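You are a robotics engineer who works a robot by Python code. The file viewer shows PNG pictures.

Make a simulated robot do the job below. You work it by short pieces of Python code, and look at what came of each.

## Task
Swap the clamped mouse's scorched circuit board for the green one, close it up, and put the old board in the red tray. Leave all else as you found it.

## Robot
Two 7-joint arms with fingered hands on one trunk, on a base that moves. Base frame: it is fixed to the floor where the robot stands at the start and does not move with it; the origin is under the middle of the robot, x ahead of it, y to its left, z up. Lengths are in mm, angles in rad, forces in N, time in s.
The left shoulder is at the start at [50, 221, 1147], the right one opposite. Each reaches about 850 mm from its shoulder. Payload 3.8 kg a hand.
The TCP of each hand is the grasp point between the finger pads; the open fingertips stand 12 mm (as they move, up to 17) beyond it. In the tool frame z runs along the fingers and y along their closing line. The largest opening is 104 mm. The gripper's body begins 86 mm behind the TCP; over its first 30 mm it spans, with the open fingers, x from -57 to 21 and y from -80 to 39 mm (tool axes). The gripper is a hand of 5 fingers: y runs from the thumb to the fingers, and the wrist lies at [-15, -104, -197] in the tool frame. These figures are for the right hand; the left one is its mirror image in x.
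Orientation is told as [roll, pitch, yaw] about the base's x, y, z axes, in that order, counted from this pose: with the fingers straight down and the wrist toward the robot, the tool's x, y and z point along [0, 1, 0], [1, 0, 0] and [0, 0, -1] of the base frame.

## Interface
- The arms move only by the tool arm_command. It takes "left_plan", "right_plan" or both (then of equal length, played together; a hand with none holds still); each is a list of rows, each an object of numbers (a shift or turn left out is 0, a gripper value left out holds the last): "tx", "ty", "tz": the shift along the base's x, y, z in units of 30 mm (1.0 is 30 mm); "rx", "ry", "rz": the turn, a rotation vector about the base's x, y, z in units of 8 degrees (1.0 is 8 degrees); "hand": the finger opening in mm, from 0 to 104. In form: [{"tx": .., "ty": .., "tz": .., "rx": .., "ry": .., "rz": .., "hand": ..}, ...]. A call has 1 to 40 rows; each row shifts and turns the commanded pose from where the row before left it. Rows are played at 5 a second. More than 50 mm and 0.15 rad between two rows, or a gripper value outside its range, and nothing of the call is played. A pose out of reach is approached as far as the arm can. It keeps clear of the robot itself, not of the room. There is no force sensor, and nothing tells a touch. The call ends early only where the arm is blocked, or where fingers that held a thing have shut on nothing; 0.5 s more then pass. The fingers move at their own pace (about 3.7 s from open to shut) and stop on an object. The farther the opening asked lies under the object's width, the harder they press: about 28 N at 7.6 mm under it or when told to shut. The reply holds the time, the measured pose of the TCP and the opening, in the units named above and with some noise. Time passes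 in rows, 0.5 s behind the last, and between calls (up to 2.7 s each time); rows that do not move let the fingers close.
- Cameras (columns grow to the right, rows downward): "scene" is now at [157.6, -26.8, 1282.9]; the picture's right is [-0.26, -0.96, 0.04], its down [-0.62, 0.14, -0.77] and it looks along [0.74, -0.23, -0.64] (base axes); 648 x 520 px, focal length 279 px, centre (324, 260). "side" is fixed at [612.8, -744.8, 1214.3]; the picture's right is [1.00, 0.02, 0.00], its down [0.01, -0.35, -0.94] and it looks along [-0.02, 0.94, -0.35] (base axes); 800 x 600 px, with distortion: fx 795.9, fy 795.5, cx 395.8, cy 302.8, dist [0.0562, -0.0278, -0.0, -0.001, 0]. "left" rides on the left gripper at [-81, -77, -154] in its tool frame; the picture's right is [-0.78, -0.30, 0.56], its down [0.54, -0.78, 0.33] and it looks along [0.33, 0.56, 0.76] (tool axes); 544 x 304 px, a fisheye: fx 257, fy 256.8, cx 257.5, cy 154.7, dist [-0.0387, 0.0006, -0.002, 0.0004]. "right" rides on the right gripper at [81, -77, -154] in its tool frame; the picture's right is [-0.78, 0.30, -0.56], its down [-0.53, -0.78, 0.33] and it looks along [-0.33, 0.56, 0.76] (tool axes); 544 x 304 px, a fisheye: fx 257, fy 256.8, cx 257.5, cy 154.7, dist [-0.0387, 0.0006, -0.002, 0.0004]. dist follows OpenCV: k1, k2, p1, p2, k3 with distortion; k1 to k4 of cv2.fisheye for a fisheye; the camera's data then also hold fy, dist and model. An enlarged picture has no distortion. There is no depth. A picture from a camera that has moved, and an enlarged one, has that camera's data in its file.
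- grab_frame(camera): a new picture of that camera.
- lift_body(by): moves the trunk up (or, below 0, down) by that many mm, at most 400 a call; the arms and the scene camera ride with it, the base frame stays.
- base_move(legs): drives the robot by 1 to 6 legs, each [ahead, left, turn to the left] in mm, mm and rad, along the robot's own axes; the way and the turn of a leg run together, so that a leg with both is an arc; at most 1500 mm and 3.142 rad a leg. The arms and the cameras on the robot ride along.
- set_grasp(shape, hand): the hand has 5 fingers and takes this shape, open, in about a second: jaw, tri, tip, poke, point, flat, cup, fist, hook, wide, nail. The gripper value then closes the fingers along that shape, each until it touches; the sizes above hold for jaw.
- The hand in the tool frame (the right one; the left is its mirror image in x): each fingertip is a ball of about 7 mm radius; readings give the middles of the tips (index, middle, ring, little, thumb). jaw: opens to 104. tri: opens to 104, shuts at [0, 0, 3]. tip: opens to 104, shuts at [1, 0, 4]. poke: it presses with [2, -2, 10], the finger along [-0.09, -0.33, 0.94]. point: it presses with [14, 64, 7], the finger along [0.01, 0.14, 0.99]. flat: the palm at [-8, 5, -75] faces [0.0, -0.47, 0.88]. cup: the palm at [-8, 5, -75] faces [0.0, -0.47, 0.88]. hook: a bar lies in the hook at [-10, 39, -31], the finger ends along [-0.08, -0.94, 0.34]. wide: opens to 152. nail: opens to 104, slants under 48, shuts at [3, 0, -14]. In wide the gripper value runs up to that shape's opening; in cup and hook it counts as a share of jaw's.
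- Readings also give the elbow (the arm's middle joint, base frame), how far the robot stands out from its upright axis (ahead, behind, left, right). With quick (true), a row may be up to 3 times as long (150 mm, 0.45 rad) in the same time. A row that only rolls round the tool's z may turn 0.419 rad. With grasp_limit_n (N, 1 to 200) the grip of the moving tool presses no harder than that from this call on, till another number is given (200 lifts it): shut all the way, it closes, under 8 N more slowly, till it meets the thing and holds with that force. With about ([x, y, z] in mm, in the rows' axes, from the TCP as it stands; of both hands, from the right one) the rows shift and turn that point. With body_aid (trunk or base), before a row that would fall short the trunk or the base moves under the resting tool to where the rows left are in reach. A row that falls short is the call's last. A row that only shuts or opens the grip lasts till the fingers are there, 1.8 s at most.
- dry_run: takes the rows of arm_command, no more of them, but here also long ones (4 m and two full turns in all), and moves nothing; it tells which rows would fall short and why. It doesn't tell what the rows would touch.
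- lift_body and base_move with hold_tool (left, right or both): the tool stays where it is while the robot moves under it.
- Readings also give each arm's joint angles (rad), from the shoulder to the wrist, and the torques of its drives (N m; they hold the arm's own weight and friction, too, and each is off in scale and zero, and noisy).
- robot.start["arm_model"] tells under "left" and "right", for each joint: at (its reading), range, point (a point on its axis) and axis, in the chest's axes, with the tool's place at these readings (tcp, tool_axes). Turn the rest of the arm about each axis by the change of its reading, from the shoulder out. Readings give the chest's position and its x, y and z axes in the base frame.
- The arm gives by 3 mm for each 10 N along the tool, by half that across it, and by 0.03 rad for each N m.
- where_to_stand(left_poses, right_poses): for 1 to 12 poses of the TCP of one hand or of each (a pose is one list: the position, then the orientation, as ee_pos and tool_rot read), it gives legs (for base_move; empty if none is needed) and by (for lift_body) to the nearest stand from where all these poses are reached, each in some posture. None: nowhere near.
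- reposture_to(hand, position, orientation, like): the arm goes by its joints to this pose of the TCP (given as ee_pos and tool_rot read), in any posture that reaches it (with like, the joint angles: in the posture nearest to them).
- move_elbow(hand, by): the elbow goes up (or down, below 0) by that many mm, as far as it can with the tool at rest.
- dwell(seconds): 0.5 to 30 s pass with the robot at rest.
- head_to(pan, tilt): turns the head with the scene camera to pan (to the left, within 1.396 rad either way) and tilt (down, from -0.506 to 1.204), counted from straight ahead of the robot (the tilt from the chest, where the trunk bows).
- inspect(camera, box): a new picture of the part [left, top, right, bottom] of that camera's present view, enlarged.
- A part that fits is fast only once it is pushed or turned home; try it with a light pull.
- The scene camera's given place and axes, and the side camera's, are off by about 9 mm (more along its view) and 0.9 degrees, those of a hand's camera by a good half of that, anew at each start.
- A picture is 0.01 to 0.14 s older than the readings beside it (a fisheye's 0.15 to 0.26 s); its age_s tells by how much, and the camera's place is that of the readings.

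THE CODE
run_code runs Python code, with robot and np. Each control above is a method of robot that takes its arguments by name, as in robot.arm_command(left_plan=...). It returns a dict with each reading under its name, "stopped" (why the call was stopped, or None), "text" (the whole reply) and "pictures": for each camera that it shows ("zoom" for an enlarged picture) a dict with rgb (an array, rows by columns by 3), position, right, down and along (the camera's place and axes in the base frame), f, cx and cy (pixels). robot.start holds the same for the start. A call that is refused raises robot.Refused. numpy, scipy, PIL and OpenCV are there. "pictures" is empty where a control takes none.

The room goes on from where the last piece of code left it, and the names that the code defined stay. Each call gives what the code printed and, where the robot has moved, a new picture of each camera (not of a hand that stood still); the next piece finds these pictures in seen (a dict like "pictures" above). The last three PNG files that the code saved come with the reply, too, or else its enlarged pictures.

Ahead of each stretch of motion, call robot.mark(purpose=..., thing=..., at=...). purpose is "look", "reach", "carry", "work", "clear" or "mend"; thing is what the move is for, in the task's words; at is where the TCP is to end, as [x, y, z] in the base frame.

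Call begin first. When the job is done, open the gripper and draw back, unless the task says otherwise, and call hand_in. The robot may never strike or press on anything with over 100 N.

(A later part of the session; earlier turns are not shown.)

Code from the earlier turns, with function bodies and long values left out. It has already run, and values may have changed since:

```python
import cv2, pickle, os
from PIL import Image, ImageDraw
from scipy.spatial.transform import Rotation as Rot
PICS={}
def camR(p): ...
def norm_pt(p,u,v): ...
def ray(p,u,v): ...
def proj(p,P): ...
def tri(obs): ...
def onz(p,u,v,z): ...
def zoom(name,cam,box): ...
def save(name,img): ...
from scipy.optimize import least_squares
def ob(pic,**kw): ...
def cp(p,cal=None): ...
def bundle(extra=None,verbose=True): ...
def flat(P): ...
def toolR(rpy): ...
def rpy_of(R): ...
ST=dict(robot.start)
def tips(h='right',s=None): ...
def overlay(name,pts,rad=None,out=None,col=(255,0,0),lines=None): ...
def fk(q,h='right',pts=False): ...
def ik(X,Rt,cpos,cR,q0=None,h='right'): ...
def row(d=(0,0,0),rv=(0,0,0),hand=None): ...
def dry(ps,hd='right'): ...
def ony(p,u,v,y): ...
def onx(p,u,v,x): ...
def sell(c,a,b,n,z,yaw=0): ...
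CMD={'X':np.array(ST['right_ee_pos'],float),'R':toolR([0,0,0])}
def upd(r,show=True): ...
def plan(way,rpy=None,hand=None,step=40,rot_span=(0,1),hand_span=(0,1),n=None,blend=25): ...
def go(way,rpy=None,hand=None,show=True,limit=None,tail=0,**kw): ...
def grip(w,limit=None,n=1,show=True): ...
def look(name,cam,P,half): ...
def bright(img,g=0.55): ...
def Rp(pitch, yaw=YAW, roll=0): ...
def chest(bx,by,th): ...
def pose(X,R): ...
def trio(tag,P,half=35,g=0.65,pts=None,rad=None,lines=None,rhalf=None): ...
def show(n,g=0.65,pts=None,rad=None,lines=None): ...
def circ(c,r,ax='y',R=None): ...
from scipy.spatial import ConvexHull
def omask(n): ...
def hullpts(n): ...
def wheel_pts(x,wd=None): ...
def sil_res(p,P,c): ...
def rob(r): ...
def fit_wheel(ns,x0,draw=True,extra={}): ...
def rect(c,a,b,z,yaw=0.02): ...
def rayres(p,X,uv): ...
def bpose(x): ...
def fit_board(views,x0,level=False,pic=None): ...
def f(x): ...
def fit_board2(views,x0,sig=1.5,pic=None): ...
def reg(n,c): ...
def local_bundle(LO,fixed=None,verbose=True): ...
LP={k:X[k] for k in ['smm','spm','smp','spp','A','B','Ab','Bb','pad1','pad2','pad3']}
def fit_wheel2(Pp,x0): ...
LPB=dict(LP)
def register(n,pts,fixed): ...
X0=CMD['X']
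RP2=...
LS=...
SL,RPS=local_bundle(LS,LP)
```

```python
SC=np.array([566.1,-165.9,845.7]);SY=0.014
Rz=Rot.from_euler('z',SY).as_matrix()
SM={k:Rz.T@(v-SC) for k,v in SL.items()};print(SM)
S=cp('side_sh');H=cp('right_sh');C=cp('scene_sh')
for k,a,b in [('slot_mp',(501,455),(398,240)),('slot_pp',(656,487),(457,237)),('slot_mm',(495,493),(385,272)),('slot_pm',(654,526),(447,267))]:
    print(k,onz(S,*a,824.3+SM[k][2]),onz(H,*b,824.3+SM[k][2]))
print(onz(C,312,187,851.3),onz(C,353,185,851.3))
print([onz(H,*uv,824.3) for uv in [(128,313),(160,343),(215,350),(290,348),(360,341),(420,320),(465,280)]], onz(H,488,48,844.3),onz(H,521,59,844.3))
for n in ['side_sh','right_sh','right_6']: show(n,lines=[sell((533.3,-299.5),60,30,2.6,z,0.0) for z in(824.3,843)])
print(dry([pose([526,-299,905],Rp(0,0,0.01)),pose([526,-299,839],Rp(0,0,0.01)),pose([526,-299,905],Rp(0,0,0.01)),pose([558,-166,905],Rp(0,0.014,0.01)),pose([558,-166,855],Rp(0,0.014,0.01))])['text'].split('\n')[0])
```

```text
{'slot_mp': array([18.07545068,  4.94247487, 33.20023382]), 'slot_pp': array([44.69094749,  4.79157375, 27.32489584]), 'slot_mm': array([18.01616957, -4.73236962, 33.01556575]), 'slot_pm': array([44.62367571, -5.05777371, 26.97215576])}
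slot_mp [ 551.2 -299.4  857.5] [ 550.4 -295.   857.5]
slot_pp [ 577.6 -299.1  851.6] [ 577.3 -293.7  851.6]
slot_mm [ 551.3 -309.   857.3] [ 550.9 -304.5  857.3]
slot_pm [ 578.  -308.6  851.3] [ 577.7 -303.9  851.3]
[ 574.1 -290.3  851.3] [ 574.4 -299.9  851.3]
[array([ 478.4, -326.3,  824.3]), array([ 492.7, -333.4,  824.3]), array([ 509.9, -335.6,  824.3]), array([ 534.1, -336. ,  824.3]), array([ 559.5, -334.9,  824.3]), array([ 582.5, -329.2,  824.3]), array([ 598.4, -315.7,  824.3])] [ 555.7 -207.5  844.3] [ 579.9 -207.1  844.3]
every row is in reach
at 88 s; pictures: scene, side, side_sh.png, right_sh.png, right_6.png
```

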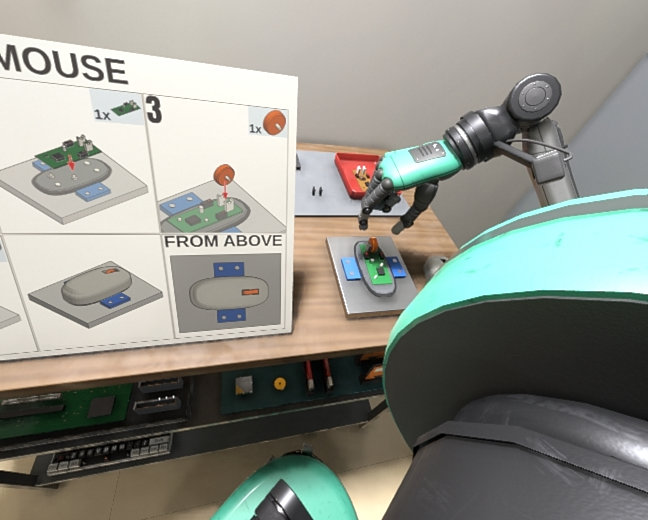

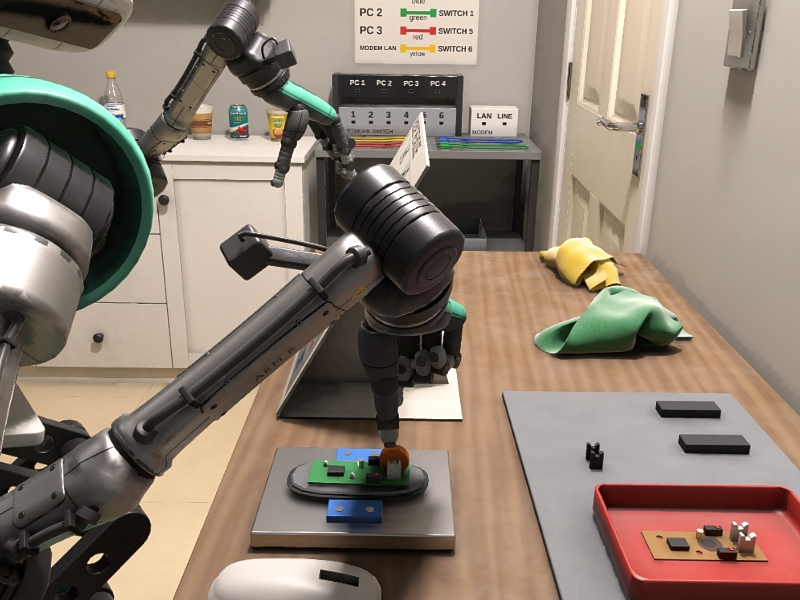

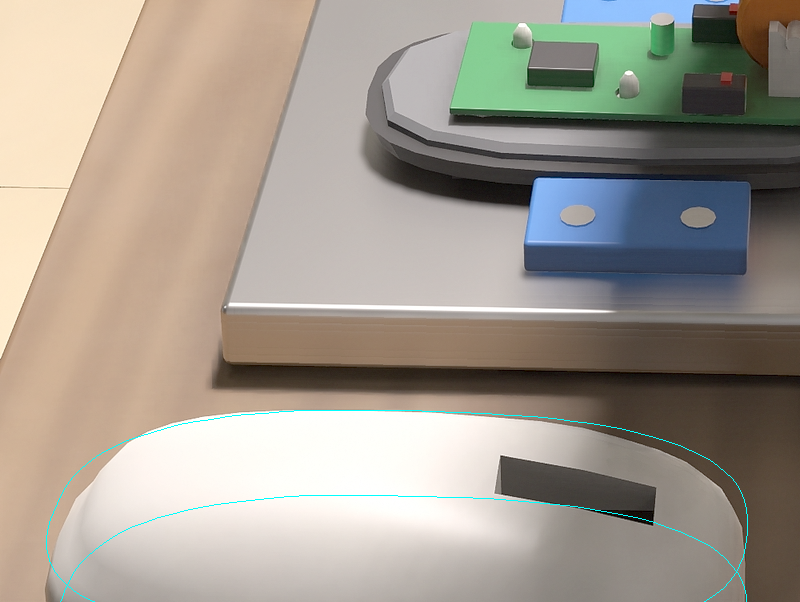

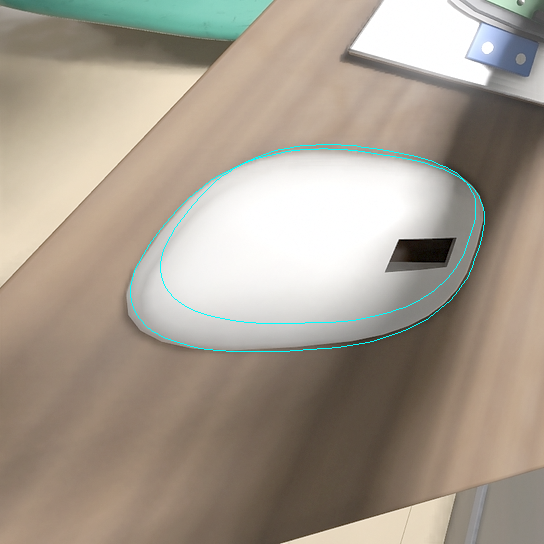

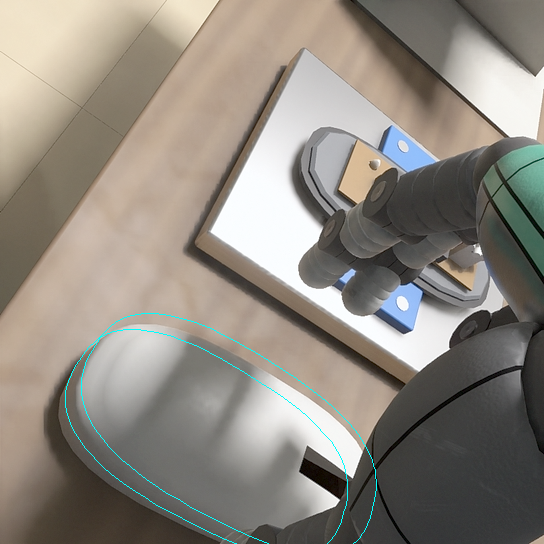

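```python
robot.mark(purpose="reach",thing="the mouse's top shell",at=[526,-298.8,840])
upd(robot.set_grasp(shape='tri',hand='right'),False)
way=[[526.5,-298.8,903],[526.5,-298.8,840]];Rt=Rp(0,0.013,0.0)
rows,_,_=plan(way,Rt,step=26,blend=22,rot_span=(0,.7))
t=robot.dry_run(right_plan=rows)['text'].split('\n')[0];print(t)
if t.startswith('every'):
    r=go(way,Rt,hand=78,step=26,blend=22,rot_span=(0,.7),tail=1)
    zoom('right_36','right',[130,90,330,290]);save('cmp',bright(np.hstack([PICS['right_5']['rgb'],PICS['right_36']['rgb']]),.7))
```

```text
every row is in reach
stopped None t 92.3
  right_ee_pos [527.4, -298.6, 838.2]
  right_tool_rot [-0.001, 0.002, 1.591]
  right_width 75.8
  right_fingertips [[7.9, 46.3, 3.2], [-9.2, 46.0, 4.1], [-25.2, -6.8, -56.3], [-35.8, -8.5, -61.6], [0.3, -47.1, 2.6]]
  right_joint angles [-0.824, 0.452, 1.45, 2.101, 1.888, -1.817, -1.365]
  right_joint torques [-4.18, 5.62, 6.99, 0.84, 0.49, 0.21, -0.17]
  right_elbow [228.0, -385.1, 941.6]
  chest position [143.0, 21.1, 1076.6]
  cmd [ 526.5 -298.8  840. ] [0.    0.    1.584]
at 92 s; pictures: scene, right, side, cmp.png
```

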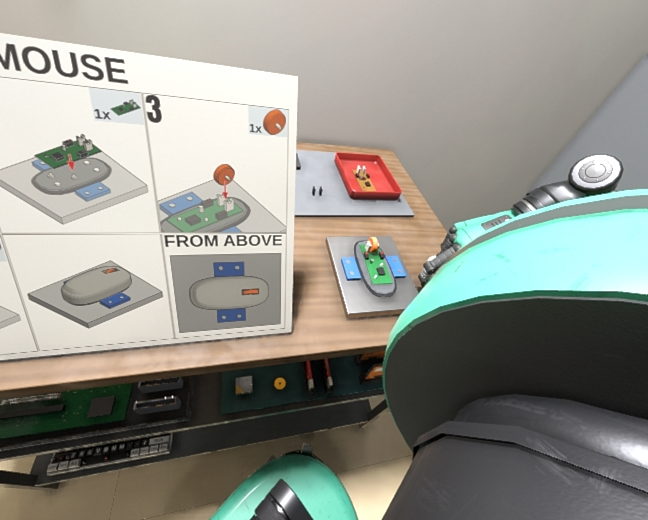

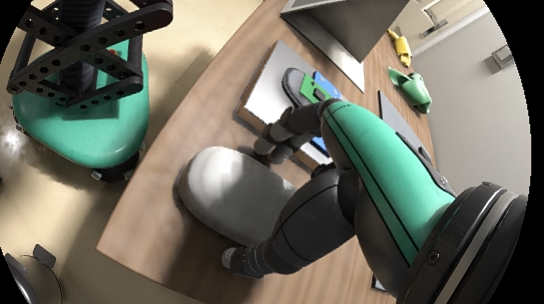

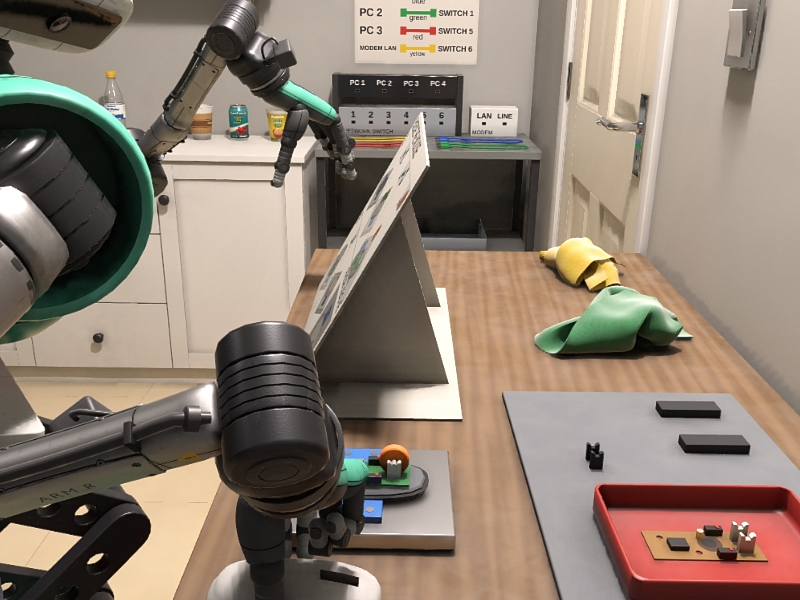

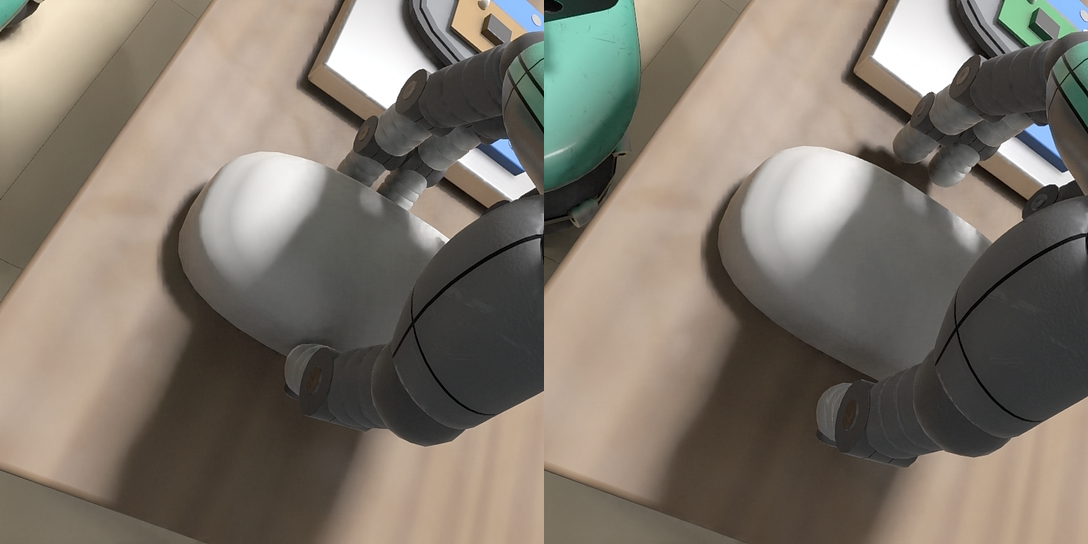

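```python
look('scene_base','scene',[566,-166,852],60)
r=grip(0,limit=9,n=2)
zoom('right_37','right',[130,90,330,290])
if 44<ST['right_width']<62:
    robot.mark(purpose="carry",thing="the mouse's top shell",at=[560,-165,860])
    r=go([[526.5,-298.8,906],[560.5,-165,906],[560.5,-165,896]],step=26,blend=22,tail=1)
    zoom('right_38','right',[130,90,330,290])
    save('cmp',bright(np.hstack([PICS['right_37']['rgb'],PICS['right_38']['rgb']]),.7))
    look('side_38','side',[566,-166,868],58);look('scene_38','scene',[566,-166,868],66);show('side_38');show('scene_38')
```

```text
stopped None t 94.2
  right_ee_pos [527.4, -298.5, 838.4]
  right_tool_rot [-0.001, 0.0, 1.591]
  right_width 51.4
  right_fingertips [[8.6, 32.8, 3.7], [-8.7, 33.6, 3.3], [-25.9, -6.5, -61.4], [-36.3, -7.8, -67.2], [-0.3, -35.3, 3.1]]
  right_joint angles [-0.824, 0.452, 1.45, 2.101, 1.89, -1.817, -1.365]
  right_joint torques [-4.61, 6.16, 7.13, 1.33, 0.54, 0.12, -0.1]
  right_elbow [228.0, -385.1, 941.6]
  chest position [143.0, 21.2, 1076.6]
  cmd [ 526.5 -298.8  840. ] [0.    0.    1.584]
stopped None t 97.0
  right_ee_pos [561.2, -164.4, 895.3]
  right_tool_rot [-0.001, 0.002, 1.591]
  right_width 51.6
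  right_fingertips [[8.2, 31.2, 4.4], [-9.1, 32.3, 4.1], [-24.7, -5.2, -65.3], [-36.7, -6.3, -70.4], [-0.4, -35.1, 2.6]]
  right_joint angles [-0.833, 0.745, 1.426, 2.318, 1.97, -1.587, -0.904]
  right_joint torques [-0.91, 5.57, 7.0, 0.0, 0.55, 0.39, -0.14]
  right_elbow [306.1, -409.4, 971.1]
  chest position [141.8, 21.3, 1077.3]
  cmd [ 560.5 -165.   896. ] [0.    0.    1.584]
at 97 s; pictures: scene, right, side, cmp.png, side_38.png, scene_38.png
```

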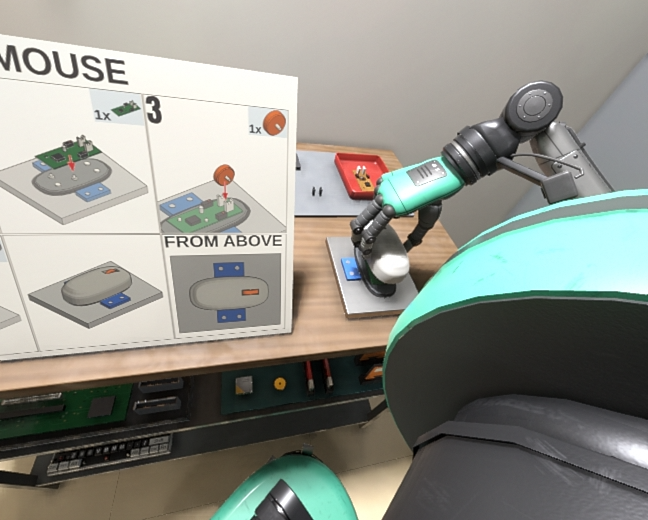

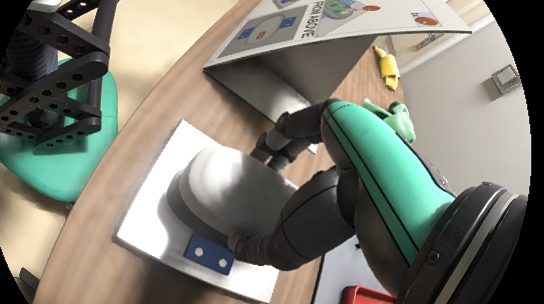

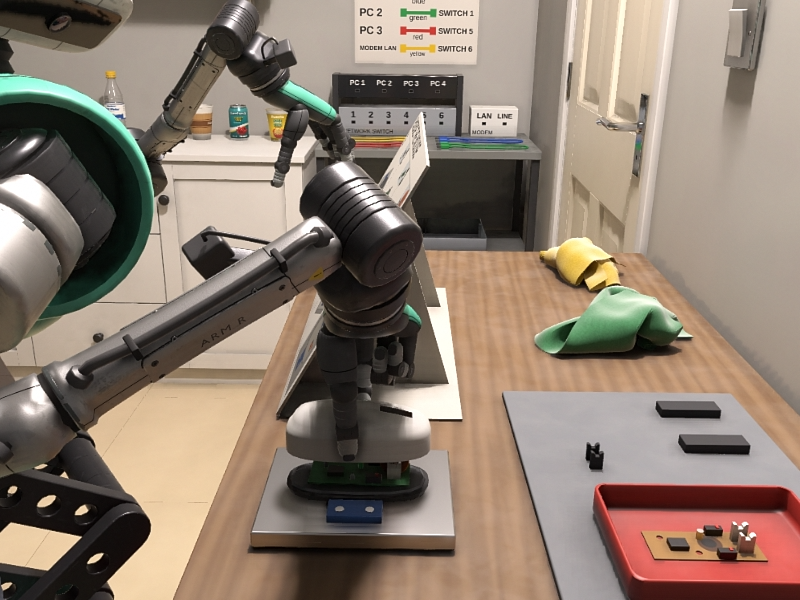

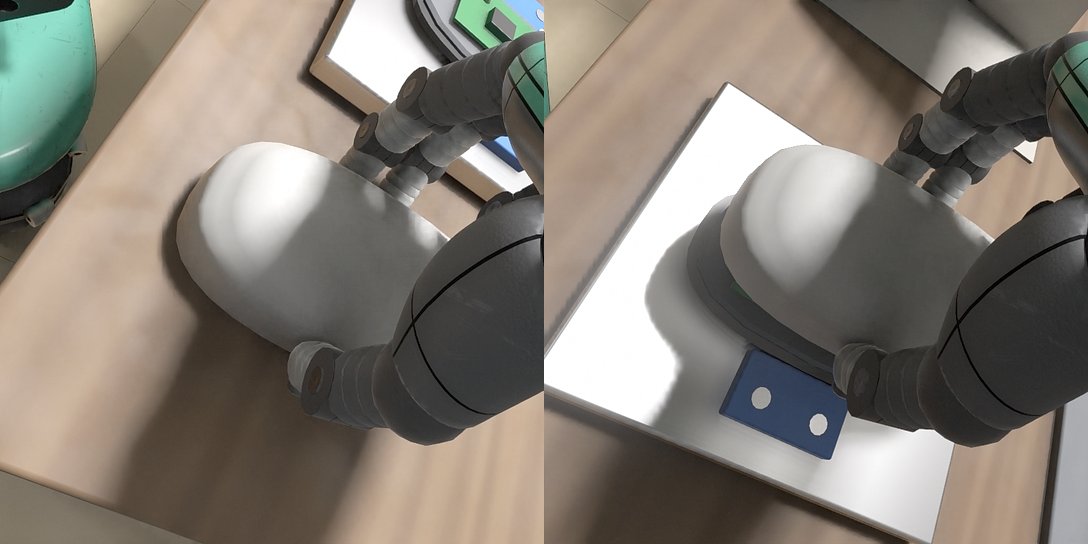

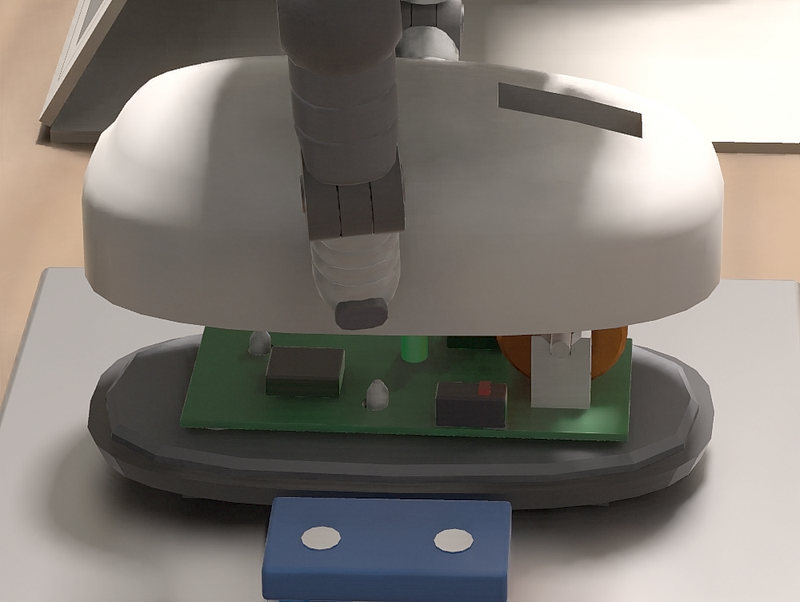

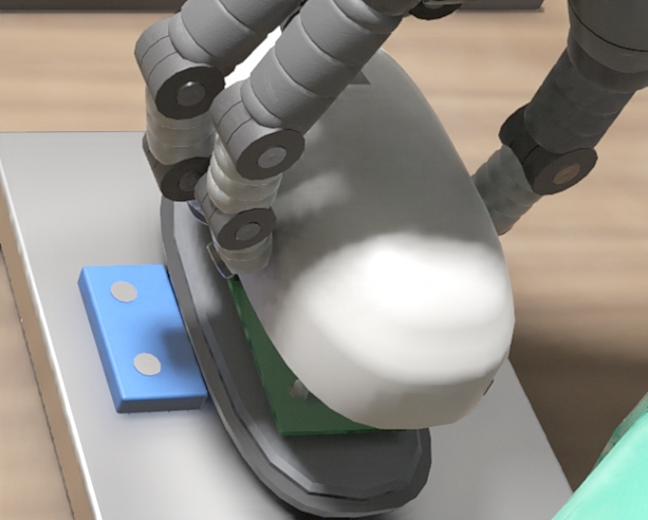

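```python
LS['side_pl'].update(pl_pp=(723,174),pl_pm=(748,466),pl_mm=(39,455),pl_mp=(129,163))
LS['scene_pl'].update(pl_pp=(87,129),pl_pm=(392,82),pl_mm=(540,376),pl_mp=(177,449))
LS['right_pl'].update(pl_pp=(301,112),pl_pm=(513,267),pl_mm=(383,490),pl_mp=(89,325))
LS['scene_2'].update(pl_pp=(37,170),pl_pm=(448,106))
LS['right_2']=dict(smm=(248,385.5),spm=(313,418),pl_mp=(201,30))
LS['right_1']=dict(pl_mp=(276,46),pl_mm=(100,305),pl_pm=(458,451),smm=(305,322.5),spm=(356.5,346),smp=(383,146.5),spp=(421,171),slot_mp=(446,233),slot_mm=(440,254))
SL,RPS=local_bundle(LS,LP);LPB.update({k:v for k,v in SL.items() if k.startswith('pl')})
SM={k:Rz.T@(v-SC) for k,v in SL.items() if k.startswith('slot')}
from scipy.ndimage import map_coordinates, gaussian_filter
from scipy.interpolate import splprep, splev
def snap(n,polys,rng=5,step=8):
    im=gaussian_filter(np.sqrt(PICS[n]['rgb'].astype(float)),(0.8,0.8,0));out=[]
    for pl in polys:
        pl=np.array(pl,float);tck,_=splprep(pl.T,s=0,k=min(2,len(pl)-1));Lg=np.linalg.norm(np.diff(pl,axis=0),axis=1).sum();u=np.linspace(0,1,max(2,int(Lg/step)))
        P=np.array(splev(u,tck)).T;T=np.array(splev(u,tck,der=1)).T;T/=np.linalg.norm(T,axis=1)[:,None];N=np.c_[-T[:,1],T[:,0]];s=np.arange(-rng,rng+.01,.25)
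        for p,t,nn in zip(P,T,N):
            v=np.mean([[map_coordinates(im[...,c],(p+k*t+s[:,None]*nn)[:,::-1].T,order=1) for c in range(3)] for k in(-2,-1,0,1,2)],0)
            g=gaussian_filter(np.linalg.norm(np.gradient(v,axis=1),axis=0),1.5);i=g.argmax()
            if 1<i<len(s)-2 and g[i]>0.03: out.append(p+s[i]*nn)
    return np.array(out)
SIL={'side_2':snap('side_2',[[(310,179),(250,180),(200,188),(160,207),(135,233)],[(110,263),(97,295),(96,340),(98,385),(112,412),(160,433),(230,447),(300,452),(350,453)],[(430,454),(520,452),(600,446),(660,432),(695,412),(705,385),(709,320),(705,280),(690,255),(660,228),(620,211),(560,194),(500,185)]],4),
'scene_2':snap('scene_2',[[(310,105),(345,117),(380,155),(415,210)],[(452,295),(463,350),(461,400),(450,440),(415,468),(360,477),(320,465),(280,432),(250,390)]]),
'right_2':snap('right_2',[[(340,161),(300,143),(250,131),(215,137),(188,162)],[(165,200),(159,225),(170,262),(200,300),(240,328),(280,348)],[(420,212),(445,235)]]),
'right_pl':snap('right_pl',[[(365,165),(400,170),(430,193),(440,225),(432,260),(415,295),(380,345),(355,370),(320,385),(285,380),(255,358),(241,330),(245,295),(265,255),(300,210),(335,177)]]),
'scene_pl':snap('scene_pl',[[(272,81),(310,87),(340,115),(370,165),(395,225),(404,275),(398,320),(375,347),(325,359),(285,346),(250,308),(225,258),(208,200),(206,140),(215,103),(240,86)]])}
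# rings: (z, cx, a, b, n)
RG0=np.array([[0,0,60,29.3,2.6],[18,0,60,29.3,2.6],[25,0,56,26,2.6],[31,-5,47,19,2.5],[35,-12,32,10,2.2]])
def rings(RG,x=None):
    R=Rz if x is None else Rot.from_euler('xyz',x[3:6]).as_matrix()@Rz; t=SC if x is None else SC+x[:3]
    return [sell((cx,0),a,b,n,z)@R.T+t for z,cx,a,b,n in RG]
def f(v):
    RG=v[:25].reshape(5,5);x=np.r_[0,v[25],0,0,0,v[26]];P=np.vstack(rings(RG,x))
    return np.concatenate([rob(sil_res(RPS[n],P,c)/0.2) for n,c in SIL.items()]+[((RG-RG0)/[2,3,3,2,.3]).ravel(),(RG[0,1:]-RG[1,1:])/[.1,.1,.1,.03]])
s=least_squares(f,np.r_[RG0.ravel(),0,0]);RG=s.x[:25].reshape(5,5);XS0=np.r_[0,s.x[25],0,0,0,s.x[26]];print(RG.round(2),XS0,s.cost,sum(len(c) for c in SIL.values()))
def showsil(n,p,lines,c,g=.7):
    im=Image.fromarray(bright(p['rgb'],g));d=ImageDraw.Draw(im)
    for Ln in lines: d.line([tuple(x) for x in proj(p,Ln)],fill=(0,255,255))
    for u,v in c: d.ellipse([u-1,v-1,u+1,v+1],fill=(255,0,0))
    im.save(n+'.png')
for n in ['side_2','scene_2','right_2']: showsil(n,RPS[n],rings(RG,XS0),SIL[n])
```

```text
slot_mp [ 584.08 -160.74  878.84]
slot_pp [ 610.72 -160.41  873.  ]
slot_mm [ 584.2  -170.34  878.69]
slot_pm [ 610.8  -170.25  872.64]
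pl_pp [ 644.97 -100.49  836.57]
pl_pm [ 646.39 -228.4   836.64]
pl_mm [ 488.17 -230.57  836.04]
pl_mp [ 486.25 -102.98  836.42]
rms 0.22 [(('scene_pl', 'slot_pp'), np.float64(0.36)), (('right_pl', 'spm'), np.float64(0.39)), (('right_pl', 'spp'), np.float64(0.37)), (('right_pl', 'slot_pm'), np.float64(0.38)), (('right_pl', 'pl_pm'), np.float64(0.37)), (('right_pl', 'pl_mm'), np.float64(0.38)), (('right_pl', 'pl_mp'), np.float64(0.36)), (('right_1', 'pl_pm'), np.float64(0.36))]
{'side_pl': [-0.0, -0.0, -0.0], 'side_2': [-0.0, -0.0, -0.0], 'scene_pl': [0.4, -0.8, 0.2], 'scene_2': [0.2, -0.7, 0.4], 'right_pl': [0.9, -0.4, -0.2], 'right_2': [-0.7, 0.5, -0.0], 'right_1': [1.6, -0.0, 0.7]}
[[ -1.1   -0.11  60.06  28.8    2.8 ]
 [ 15.78   0.1   59.82  28.96   2.86]
 [ 21.46   0.32  56.89  27.48   2.9 ]
 [ 31.39  -5.53  44.29  18.63   2.65]
 [ 35.   -12.    32.    10.     2.2 ]] [0.         0.40236025 0.         0.         0.         0.00384298] 344.3603399642432 400
at 97 s; pictures: side_2.png, scene_2.png, right_2.png
```

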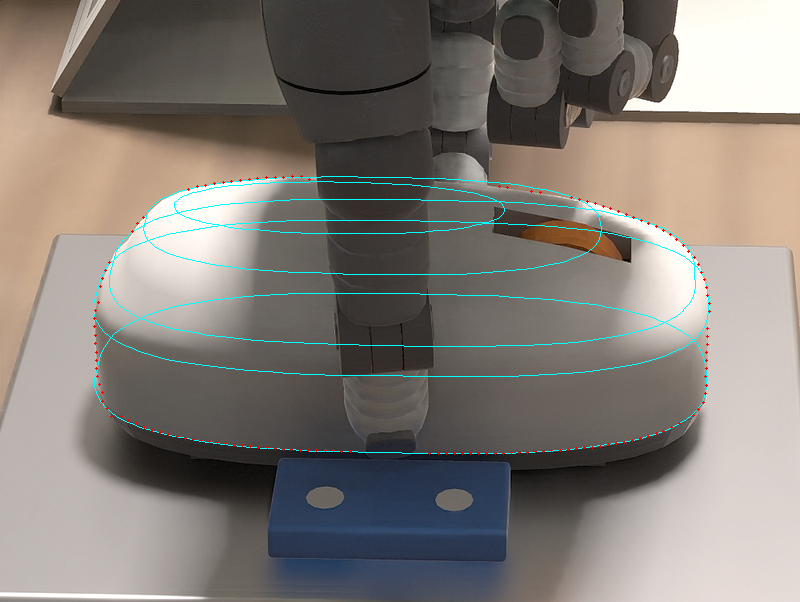

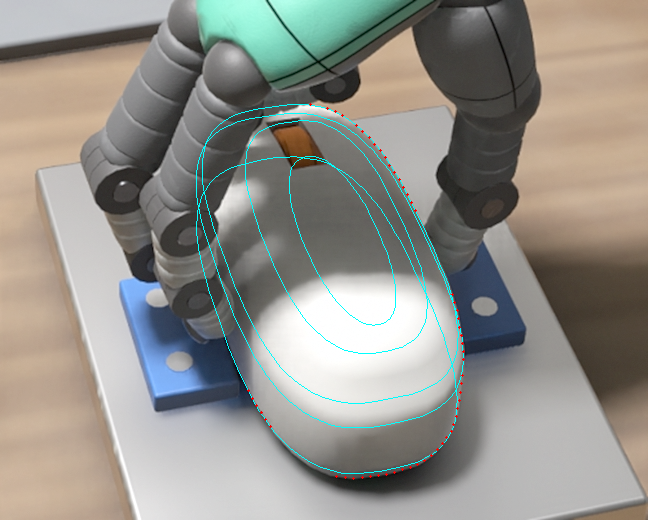

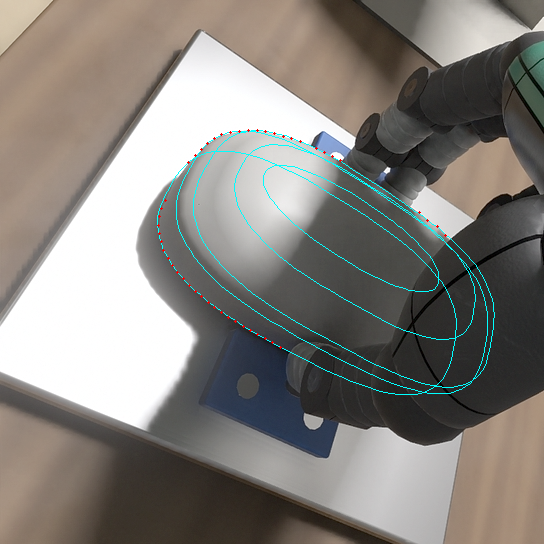

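```python
def fit_shell(RP,sil,slots,x0):
    def f(x):
        P=np.vstack(rings(RG,x+XS0));R=Rot.from_euler('xyz',x[3:6]).as_matrix()@Rz
        return np.concatenate([rob(sil_res(RP[n],P,c)/0.25) for n,c in sil.items()]+[rayres(RP[n],R@SM[k]+SC+x[:3],uv)/0.15 for n in slots for k,uv in slots[n].items()])
    s=least_squares(f,x0,x_scale=[1,1,1,.02,.02,.02]);x=s.x
    sd=np.sqrt(np.diag(np.linalg.inv(s.jac.T@s.jac)))
    print('shell offset',x[:3].round(2),'rpy deg',np.degrees(x[3:]).round(2),'cost/n',round(2*s.cost/len(s.fun),2),'sd',sd[:3].round(2),np.degrees(sd[3:]).round(2));return x
xr=fit_shell(RPS,{n:SIL[n] for n in ['side_2','scene_2','right_2']},{'side_2':{k:v for k,v in LS['side_2'].items() if 'slot' in k}},np.zeros(6))
RP={'side_38':cp('side_38'),'scene_38':register('scene_38',dict(smp=(147,364),spp=(124,292)),LPB),'right_38':register('right_38',dict(smm=(217,398),spm=(274.5,425),pl_mp=(182,82)),LPB)}
sil={'side_38':snap('side_38',[[(285,57),(230,57),(180,66),(140,88),(116,116)],[(92,155),(83,195),(84,240),(87,278),(110,303),(170,320),(240,330),(320,334)],[(400,335),(500,334),(600,327),(660,315),(705,297),(720,275),(723,200),(720,165),(700,135),(670,108),(620,88),(560,73),(480,62)]]),
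'scene_38':snap('scene_38',[[(385,50),(415,72),(445,120),(470,175),(500,240),(512,285),(514,330)],[(485,400),(460,422),(410,429),(360,422),(315,400),(280,360),(255,315)]]),
'right_38':snap('right_38',[[(340,166),(305,152),(275,146)],[(240,149),(215,166),(200,180),(183,208),(176,235),(187,272),(215,308),(255,335),(285,350)],[(415,213),(445,235)]])}
xs=fit_shell(RP,sil,{'side_38':dict(slot_mp=(499,82),slot_pp=(642,113),slot_mm=(498,107),slot_pm=(642.5,139)),'scene_38':dict(slot_mm=(370,84))},np.r_[0,0,35,0,0,0.])
for n in RP: showsil(n,RP[n],rings(RG,xs+XS0),sil[n])
```

```text
shell offset [ 0.04 -0.04 -0.05] rpy deg [-0.31  0.06  0.09] cost/n 0.84 sd [0.03 0.04 0.04] [0.13 0.06 0.07]
shell offset [ 1.01  0.03 33.34] rpy deg [0.32 0.05 0.23] cost/n 2.16 sd [0.04 0.07 0.04] [0.13 0.06 0.11]
at 97 s; pictures: side_38.png, scene_38.png, right_38.png
```

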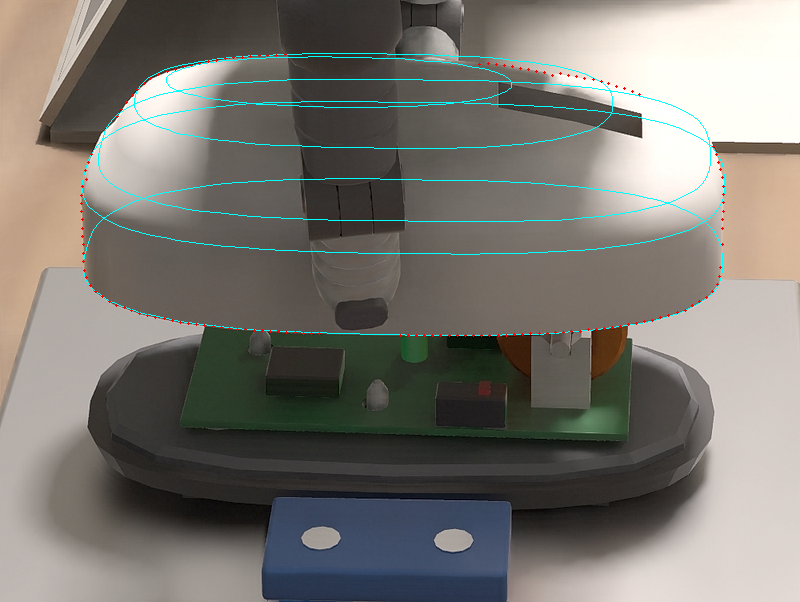

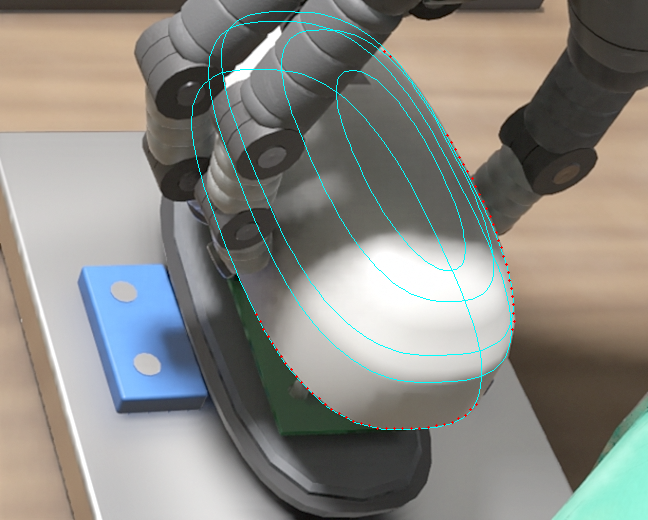

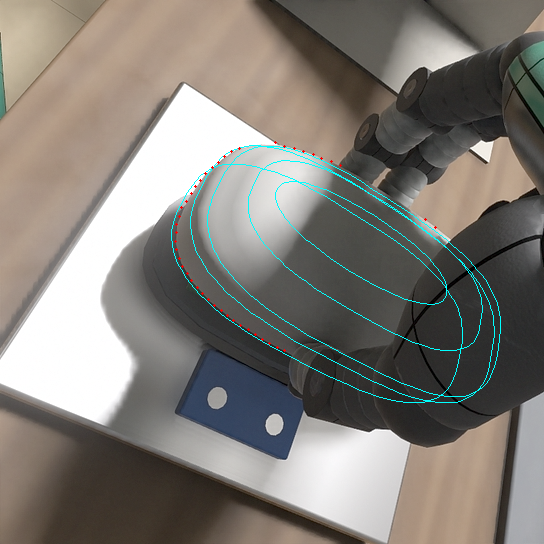

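```python
def autosil(n,p,x,ex,rng=6):
    P=np.vstack(rings(RG,x+XS0));uv=proj(p,P);H=ConvexHull(uv);V=uv[H.vertices];V=np.vstack([V,V[:1]])
    s=np.r_[0,np.cumsum(np.linalg.norm(np.diff(V,axis=0),axis=1))];t=np.arange(0,s[-1],20);V=np.c_[np.interp(t,s,V[:,0]),np.interp(t,s,V[:,1])]
    c=snap(n,[V],rng)
    for l,tp,r,b in ex: c=c[~((c[:,0]>l)&(c[:,0]<r)&(c[:,1]>tp)&(c[:,1]<b))]
    return c
r=go([CMD['X']+[-0.9,0,-26]],n=6,tail=1)
zoom('right_39','right',[105,85,320,300]);look('side_39','side',[566,-166,858],56);look('scene_39','scene',[562,-166,855],66)
for n in ['side_39','scene_39','right_39']: show(n)
```

```text
stopped None t 98.6
  right_ee_pos [559.4, -164.5, 868.3]
  right_tool_rot [-0.001, 0.0, 1.591]
  right_width 51.6
  right_fingertips [[8.2, 31.2, 4.4], [-9.1, 32.3, 4.1], [-24.7, -5.2, -65.3], [-36.7, -6.3, -70.4], [-0.4, -35.1, 2.6]]
  right_joint angles [-0.815, 0.702, 1.34, 2.323, 1.906, -1.56, -0.953]
  right_joint torques [-1.95, 6.06, 6.92, 0.99, 0.51, 0.31, -0.16]
  right_elbow [294.6, -404.2, 959.5]
  chest position [142.0, 21.4, 1077.2]
  cmd [ 559.6 -165.   870. ] [0.    0.    1.584]
at 99 s; pictures: scene, right, side, side_39.png, scene_39.png, right_39.png
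```

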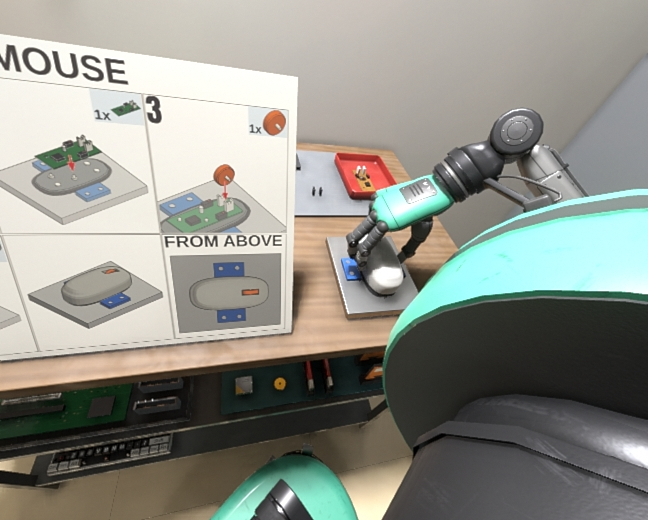

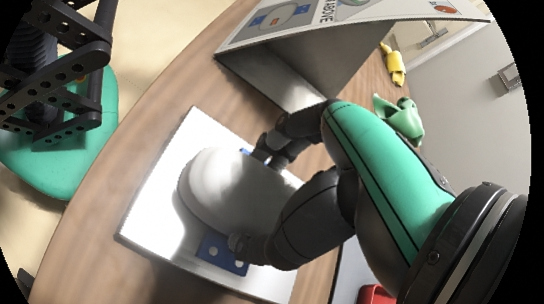

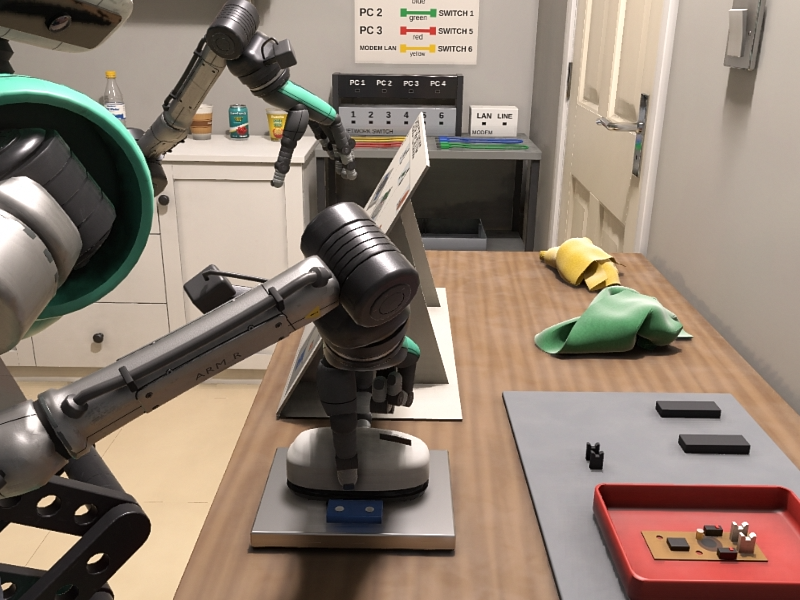

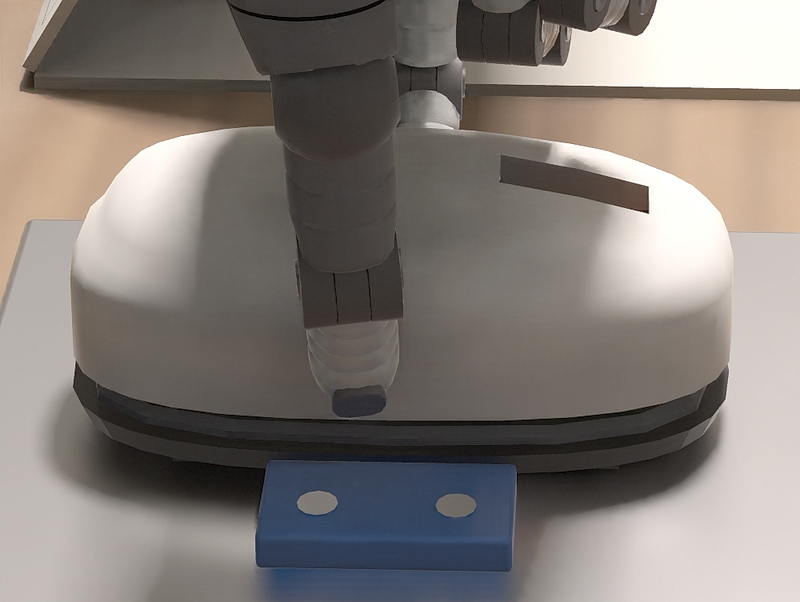

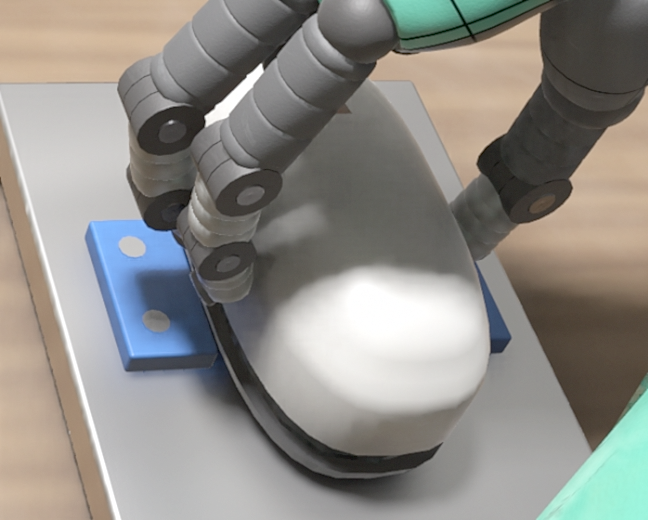

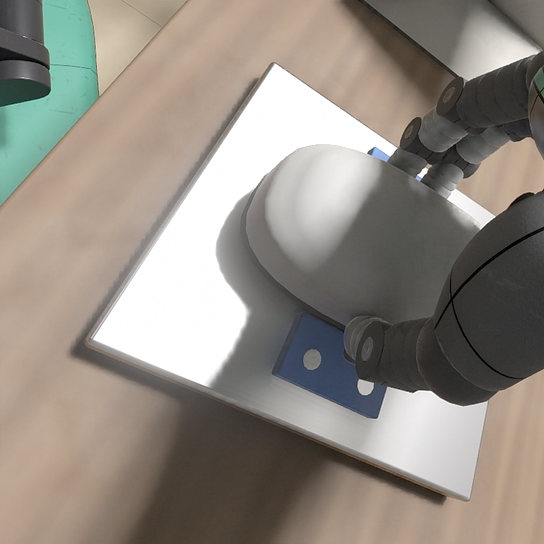

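```python
RP={'side_39':cp('side_39'),'scene_39':register('scene_39',dict(smp=(156,321),spp=(132,247),pl_pm=(413,81),pl_pp=(0,84)),LPB),'right_39':register('right_39',dict(smm=(312,359.5),spm=(365,385),pl_mp=(275,62),pl_mm=(87,341),pl_pm=(471,499)),LPB)}
sil={'side_39':snap('side_39',[[(270,126),(220,128),(175,137),(135,160),(108,190)],[(85,215),(73,255),(71,310),(75,360),(95,383),(150,402),(230,415),(320,420)],[(400,421),(500,421),(600,414),(660,402),(705,385),(728,360),(733,290),(731,240),(712,205),(680,178),(630,160),(560,143),(480,132)]],4),
'scene_39':snap('scene_39',[[(372,84),(400,112),(430,165),(450,205)],[(478,275),(488,320),(490,355),(483,385),(462,420),(440,444),(385,457),(335,449),(295,424),(262,385),(235,335)]],4),
'right_39':snap('right_39',[[(385,161),(350,149),(315,144),(285,157),(262,180),(250,203),(246,228),(258,260),(285,290),(315,310),(342,324)],[(452,203),(478,224)]],4)}
sl={'side_39':dict(slot_mp=(501,155),slot_pp=(649.5,186),slot_mm=(500,182),slot_pm=(649.5,214)),'scene_39':dict(slot_mm=(352,113))}
xs=fit_shell(RP,sil,sl,np.r_[0,0,7,0,0,0.])
for drop in ['scene_39','right_39']: fit_shell(RP,{k:v for k,v in sil.items() if k!=drop},{k:v for k,v in sl.items() if k!=drop},xs)
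for n in RP: showsil(n,RP[n],rings(RG,xs+XS0)[:2],sil[n])
```

```text
shell offset [ 0.39 -0.78  7.69] rpy deg [ 0.02 -0.01  0.34] cost/n 1.34 sd [0.04 0.05 0.03] [0.12 0.05 0.08]
shell offset [ 0.46 -0.21  7.14] rpy deg [-0.36 -0.15  0.33] cost/n 0.75 sd [0.04 0.11 0.08] [0.13 0.12 0.21]
shell offset [ 0.44 -1.16  7.58] rpy deg [-0.73 -0.02  0.64] cost/n 0.87 sd [0.04 0.05 0.03] [0.13 0.05 0.08]
at 99 s; pictures: side_39.png, scene_39.png, right_39.png
```

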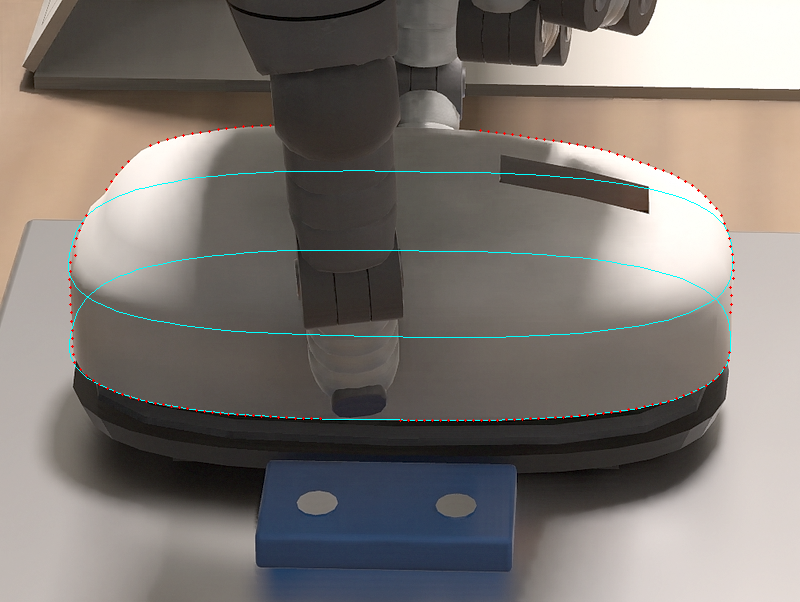

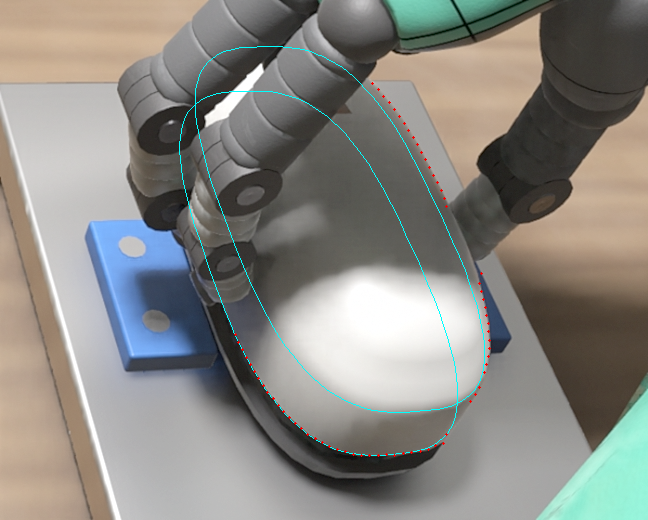

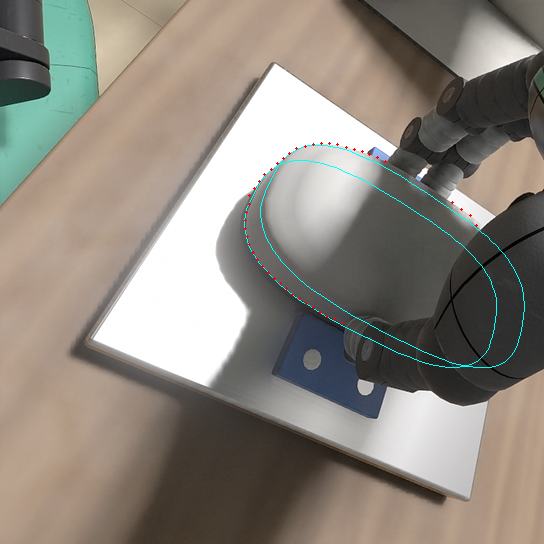

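```python
r=go([CMD['X']+[-0.3,0.3,-7.8]],n=5,tail=1)
def slotview(tag):
    look('side_'+tag,'side',[565,-166,860],60);a=PICS['side_'+tag];b=PICS['side_2']
    k=a['f']/b['f'];M=np.array([[k,0,a['cx']-k*b['cx']],[0,k,a['cy']-k*b['cy']]]);w=cv2.warpAffine(b['rgb'],M,a['rgb'].shape[1::-1])
    save('cmp',bright(np.vstack([w[160:500],a['rgb'][160:500]]),.65))
slotview('40')
zoom('right_40','right',[105,85,320,300]);look('scene_40','scene',[562,-166,855],66)
for n in ['scene_40','right_40']: show(n)
```

```text
stopped None t 99.9
  right_ee_pos [560.5, -165.9, 862.9]
  right_tool_rot [-0.001, 0.002, 1.591]
  right_width 51.9
  right_fingertips [[8.2, 31.2, 4.4], [-9.1, 32.3, 4.1], [-24.7, -5.2, -65.3], [-36.7, -6.3, -70.4], [-0.4, -35.1, 2.6]]
  right_joint angles [-0.817, 0.695, 1.318, 2.323, 1.888, -1.548, -0.965]
  right_joint torques [-2.05, 6.09, 6.44, 0.46, 0.21, 0.39, -0.17]
  right_elbow [294.1, -401.5, 959.5]
  chest position [141.6, 21.4, 1077.3]
  cmd [ 559.3 -164.7  862.2] [0.    0.    1.584]
at 100 s; pictures: scene, right, side, cmp.png, scene_40.png, right_40.png
```

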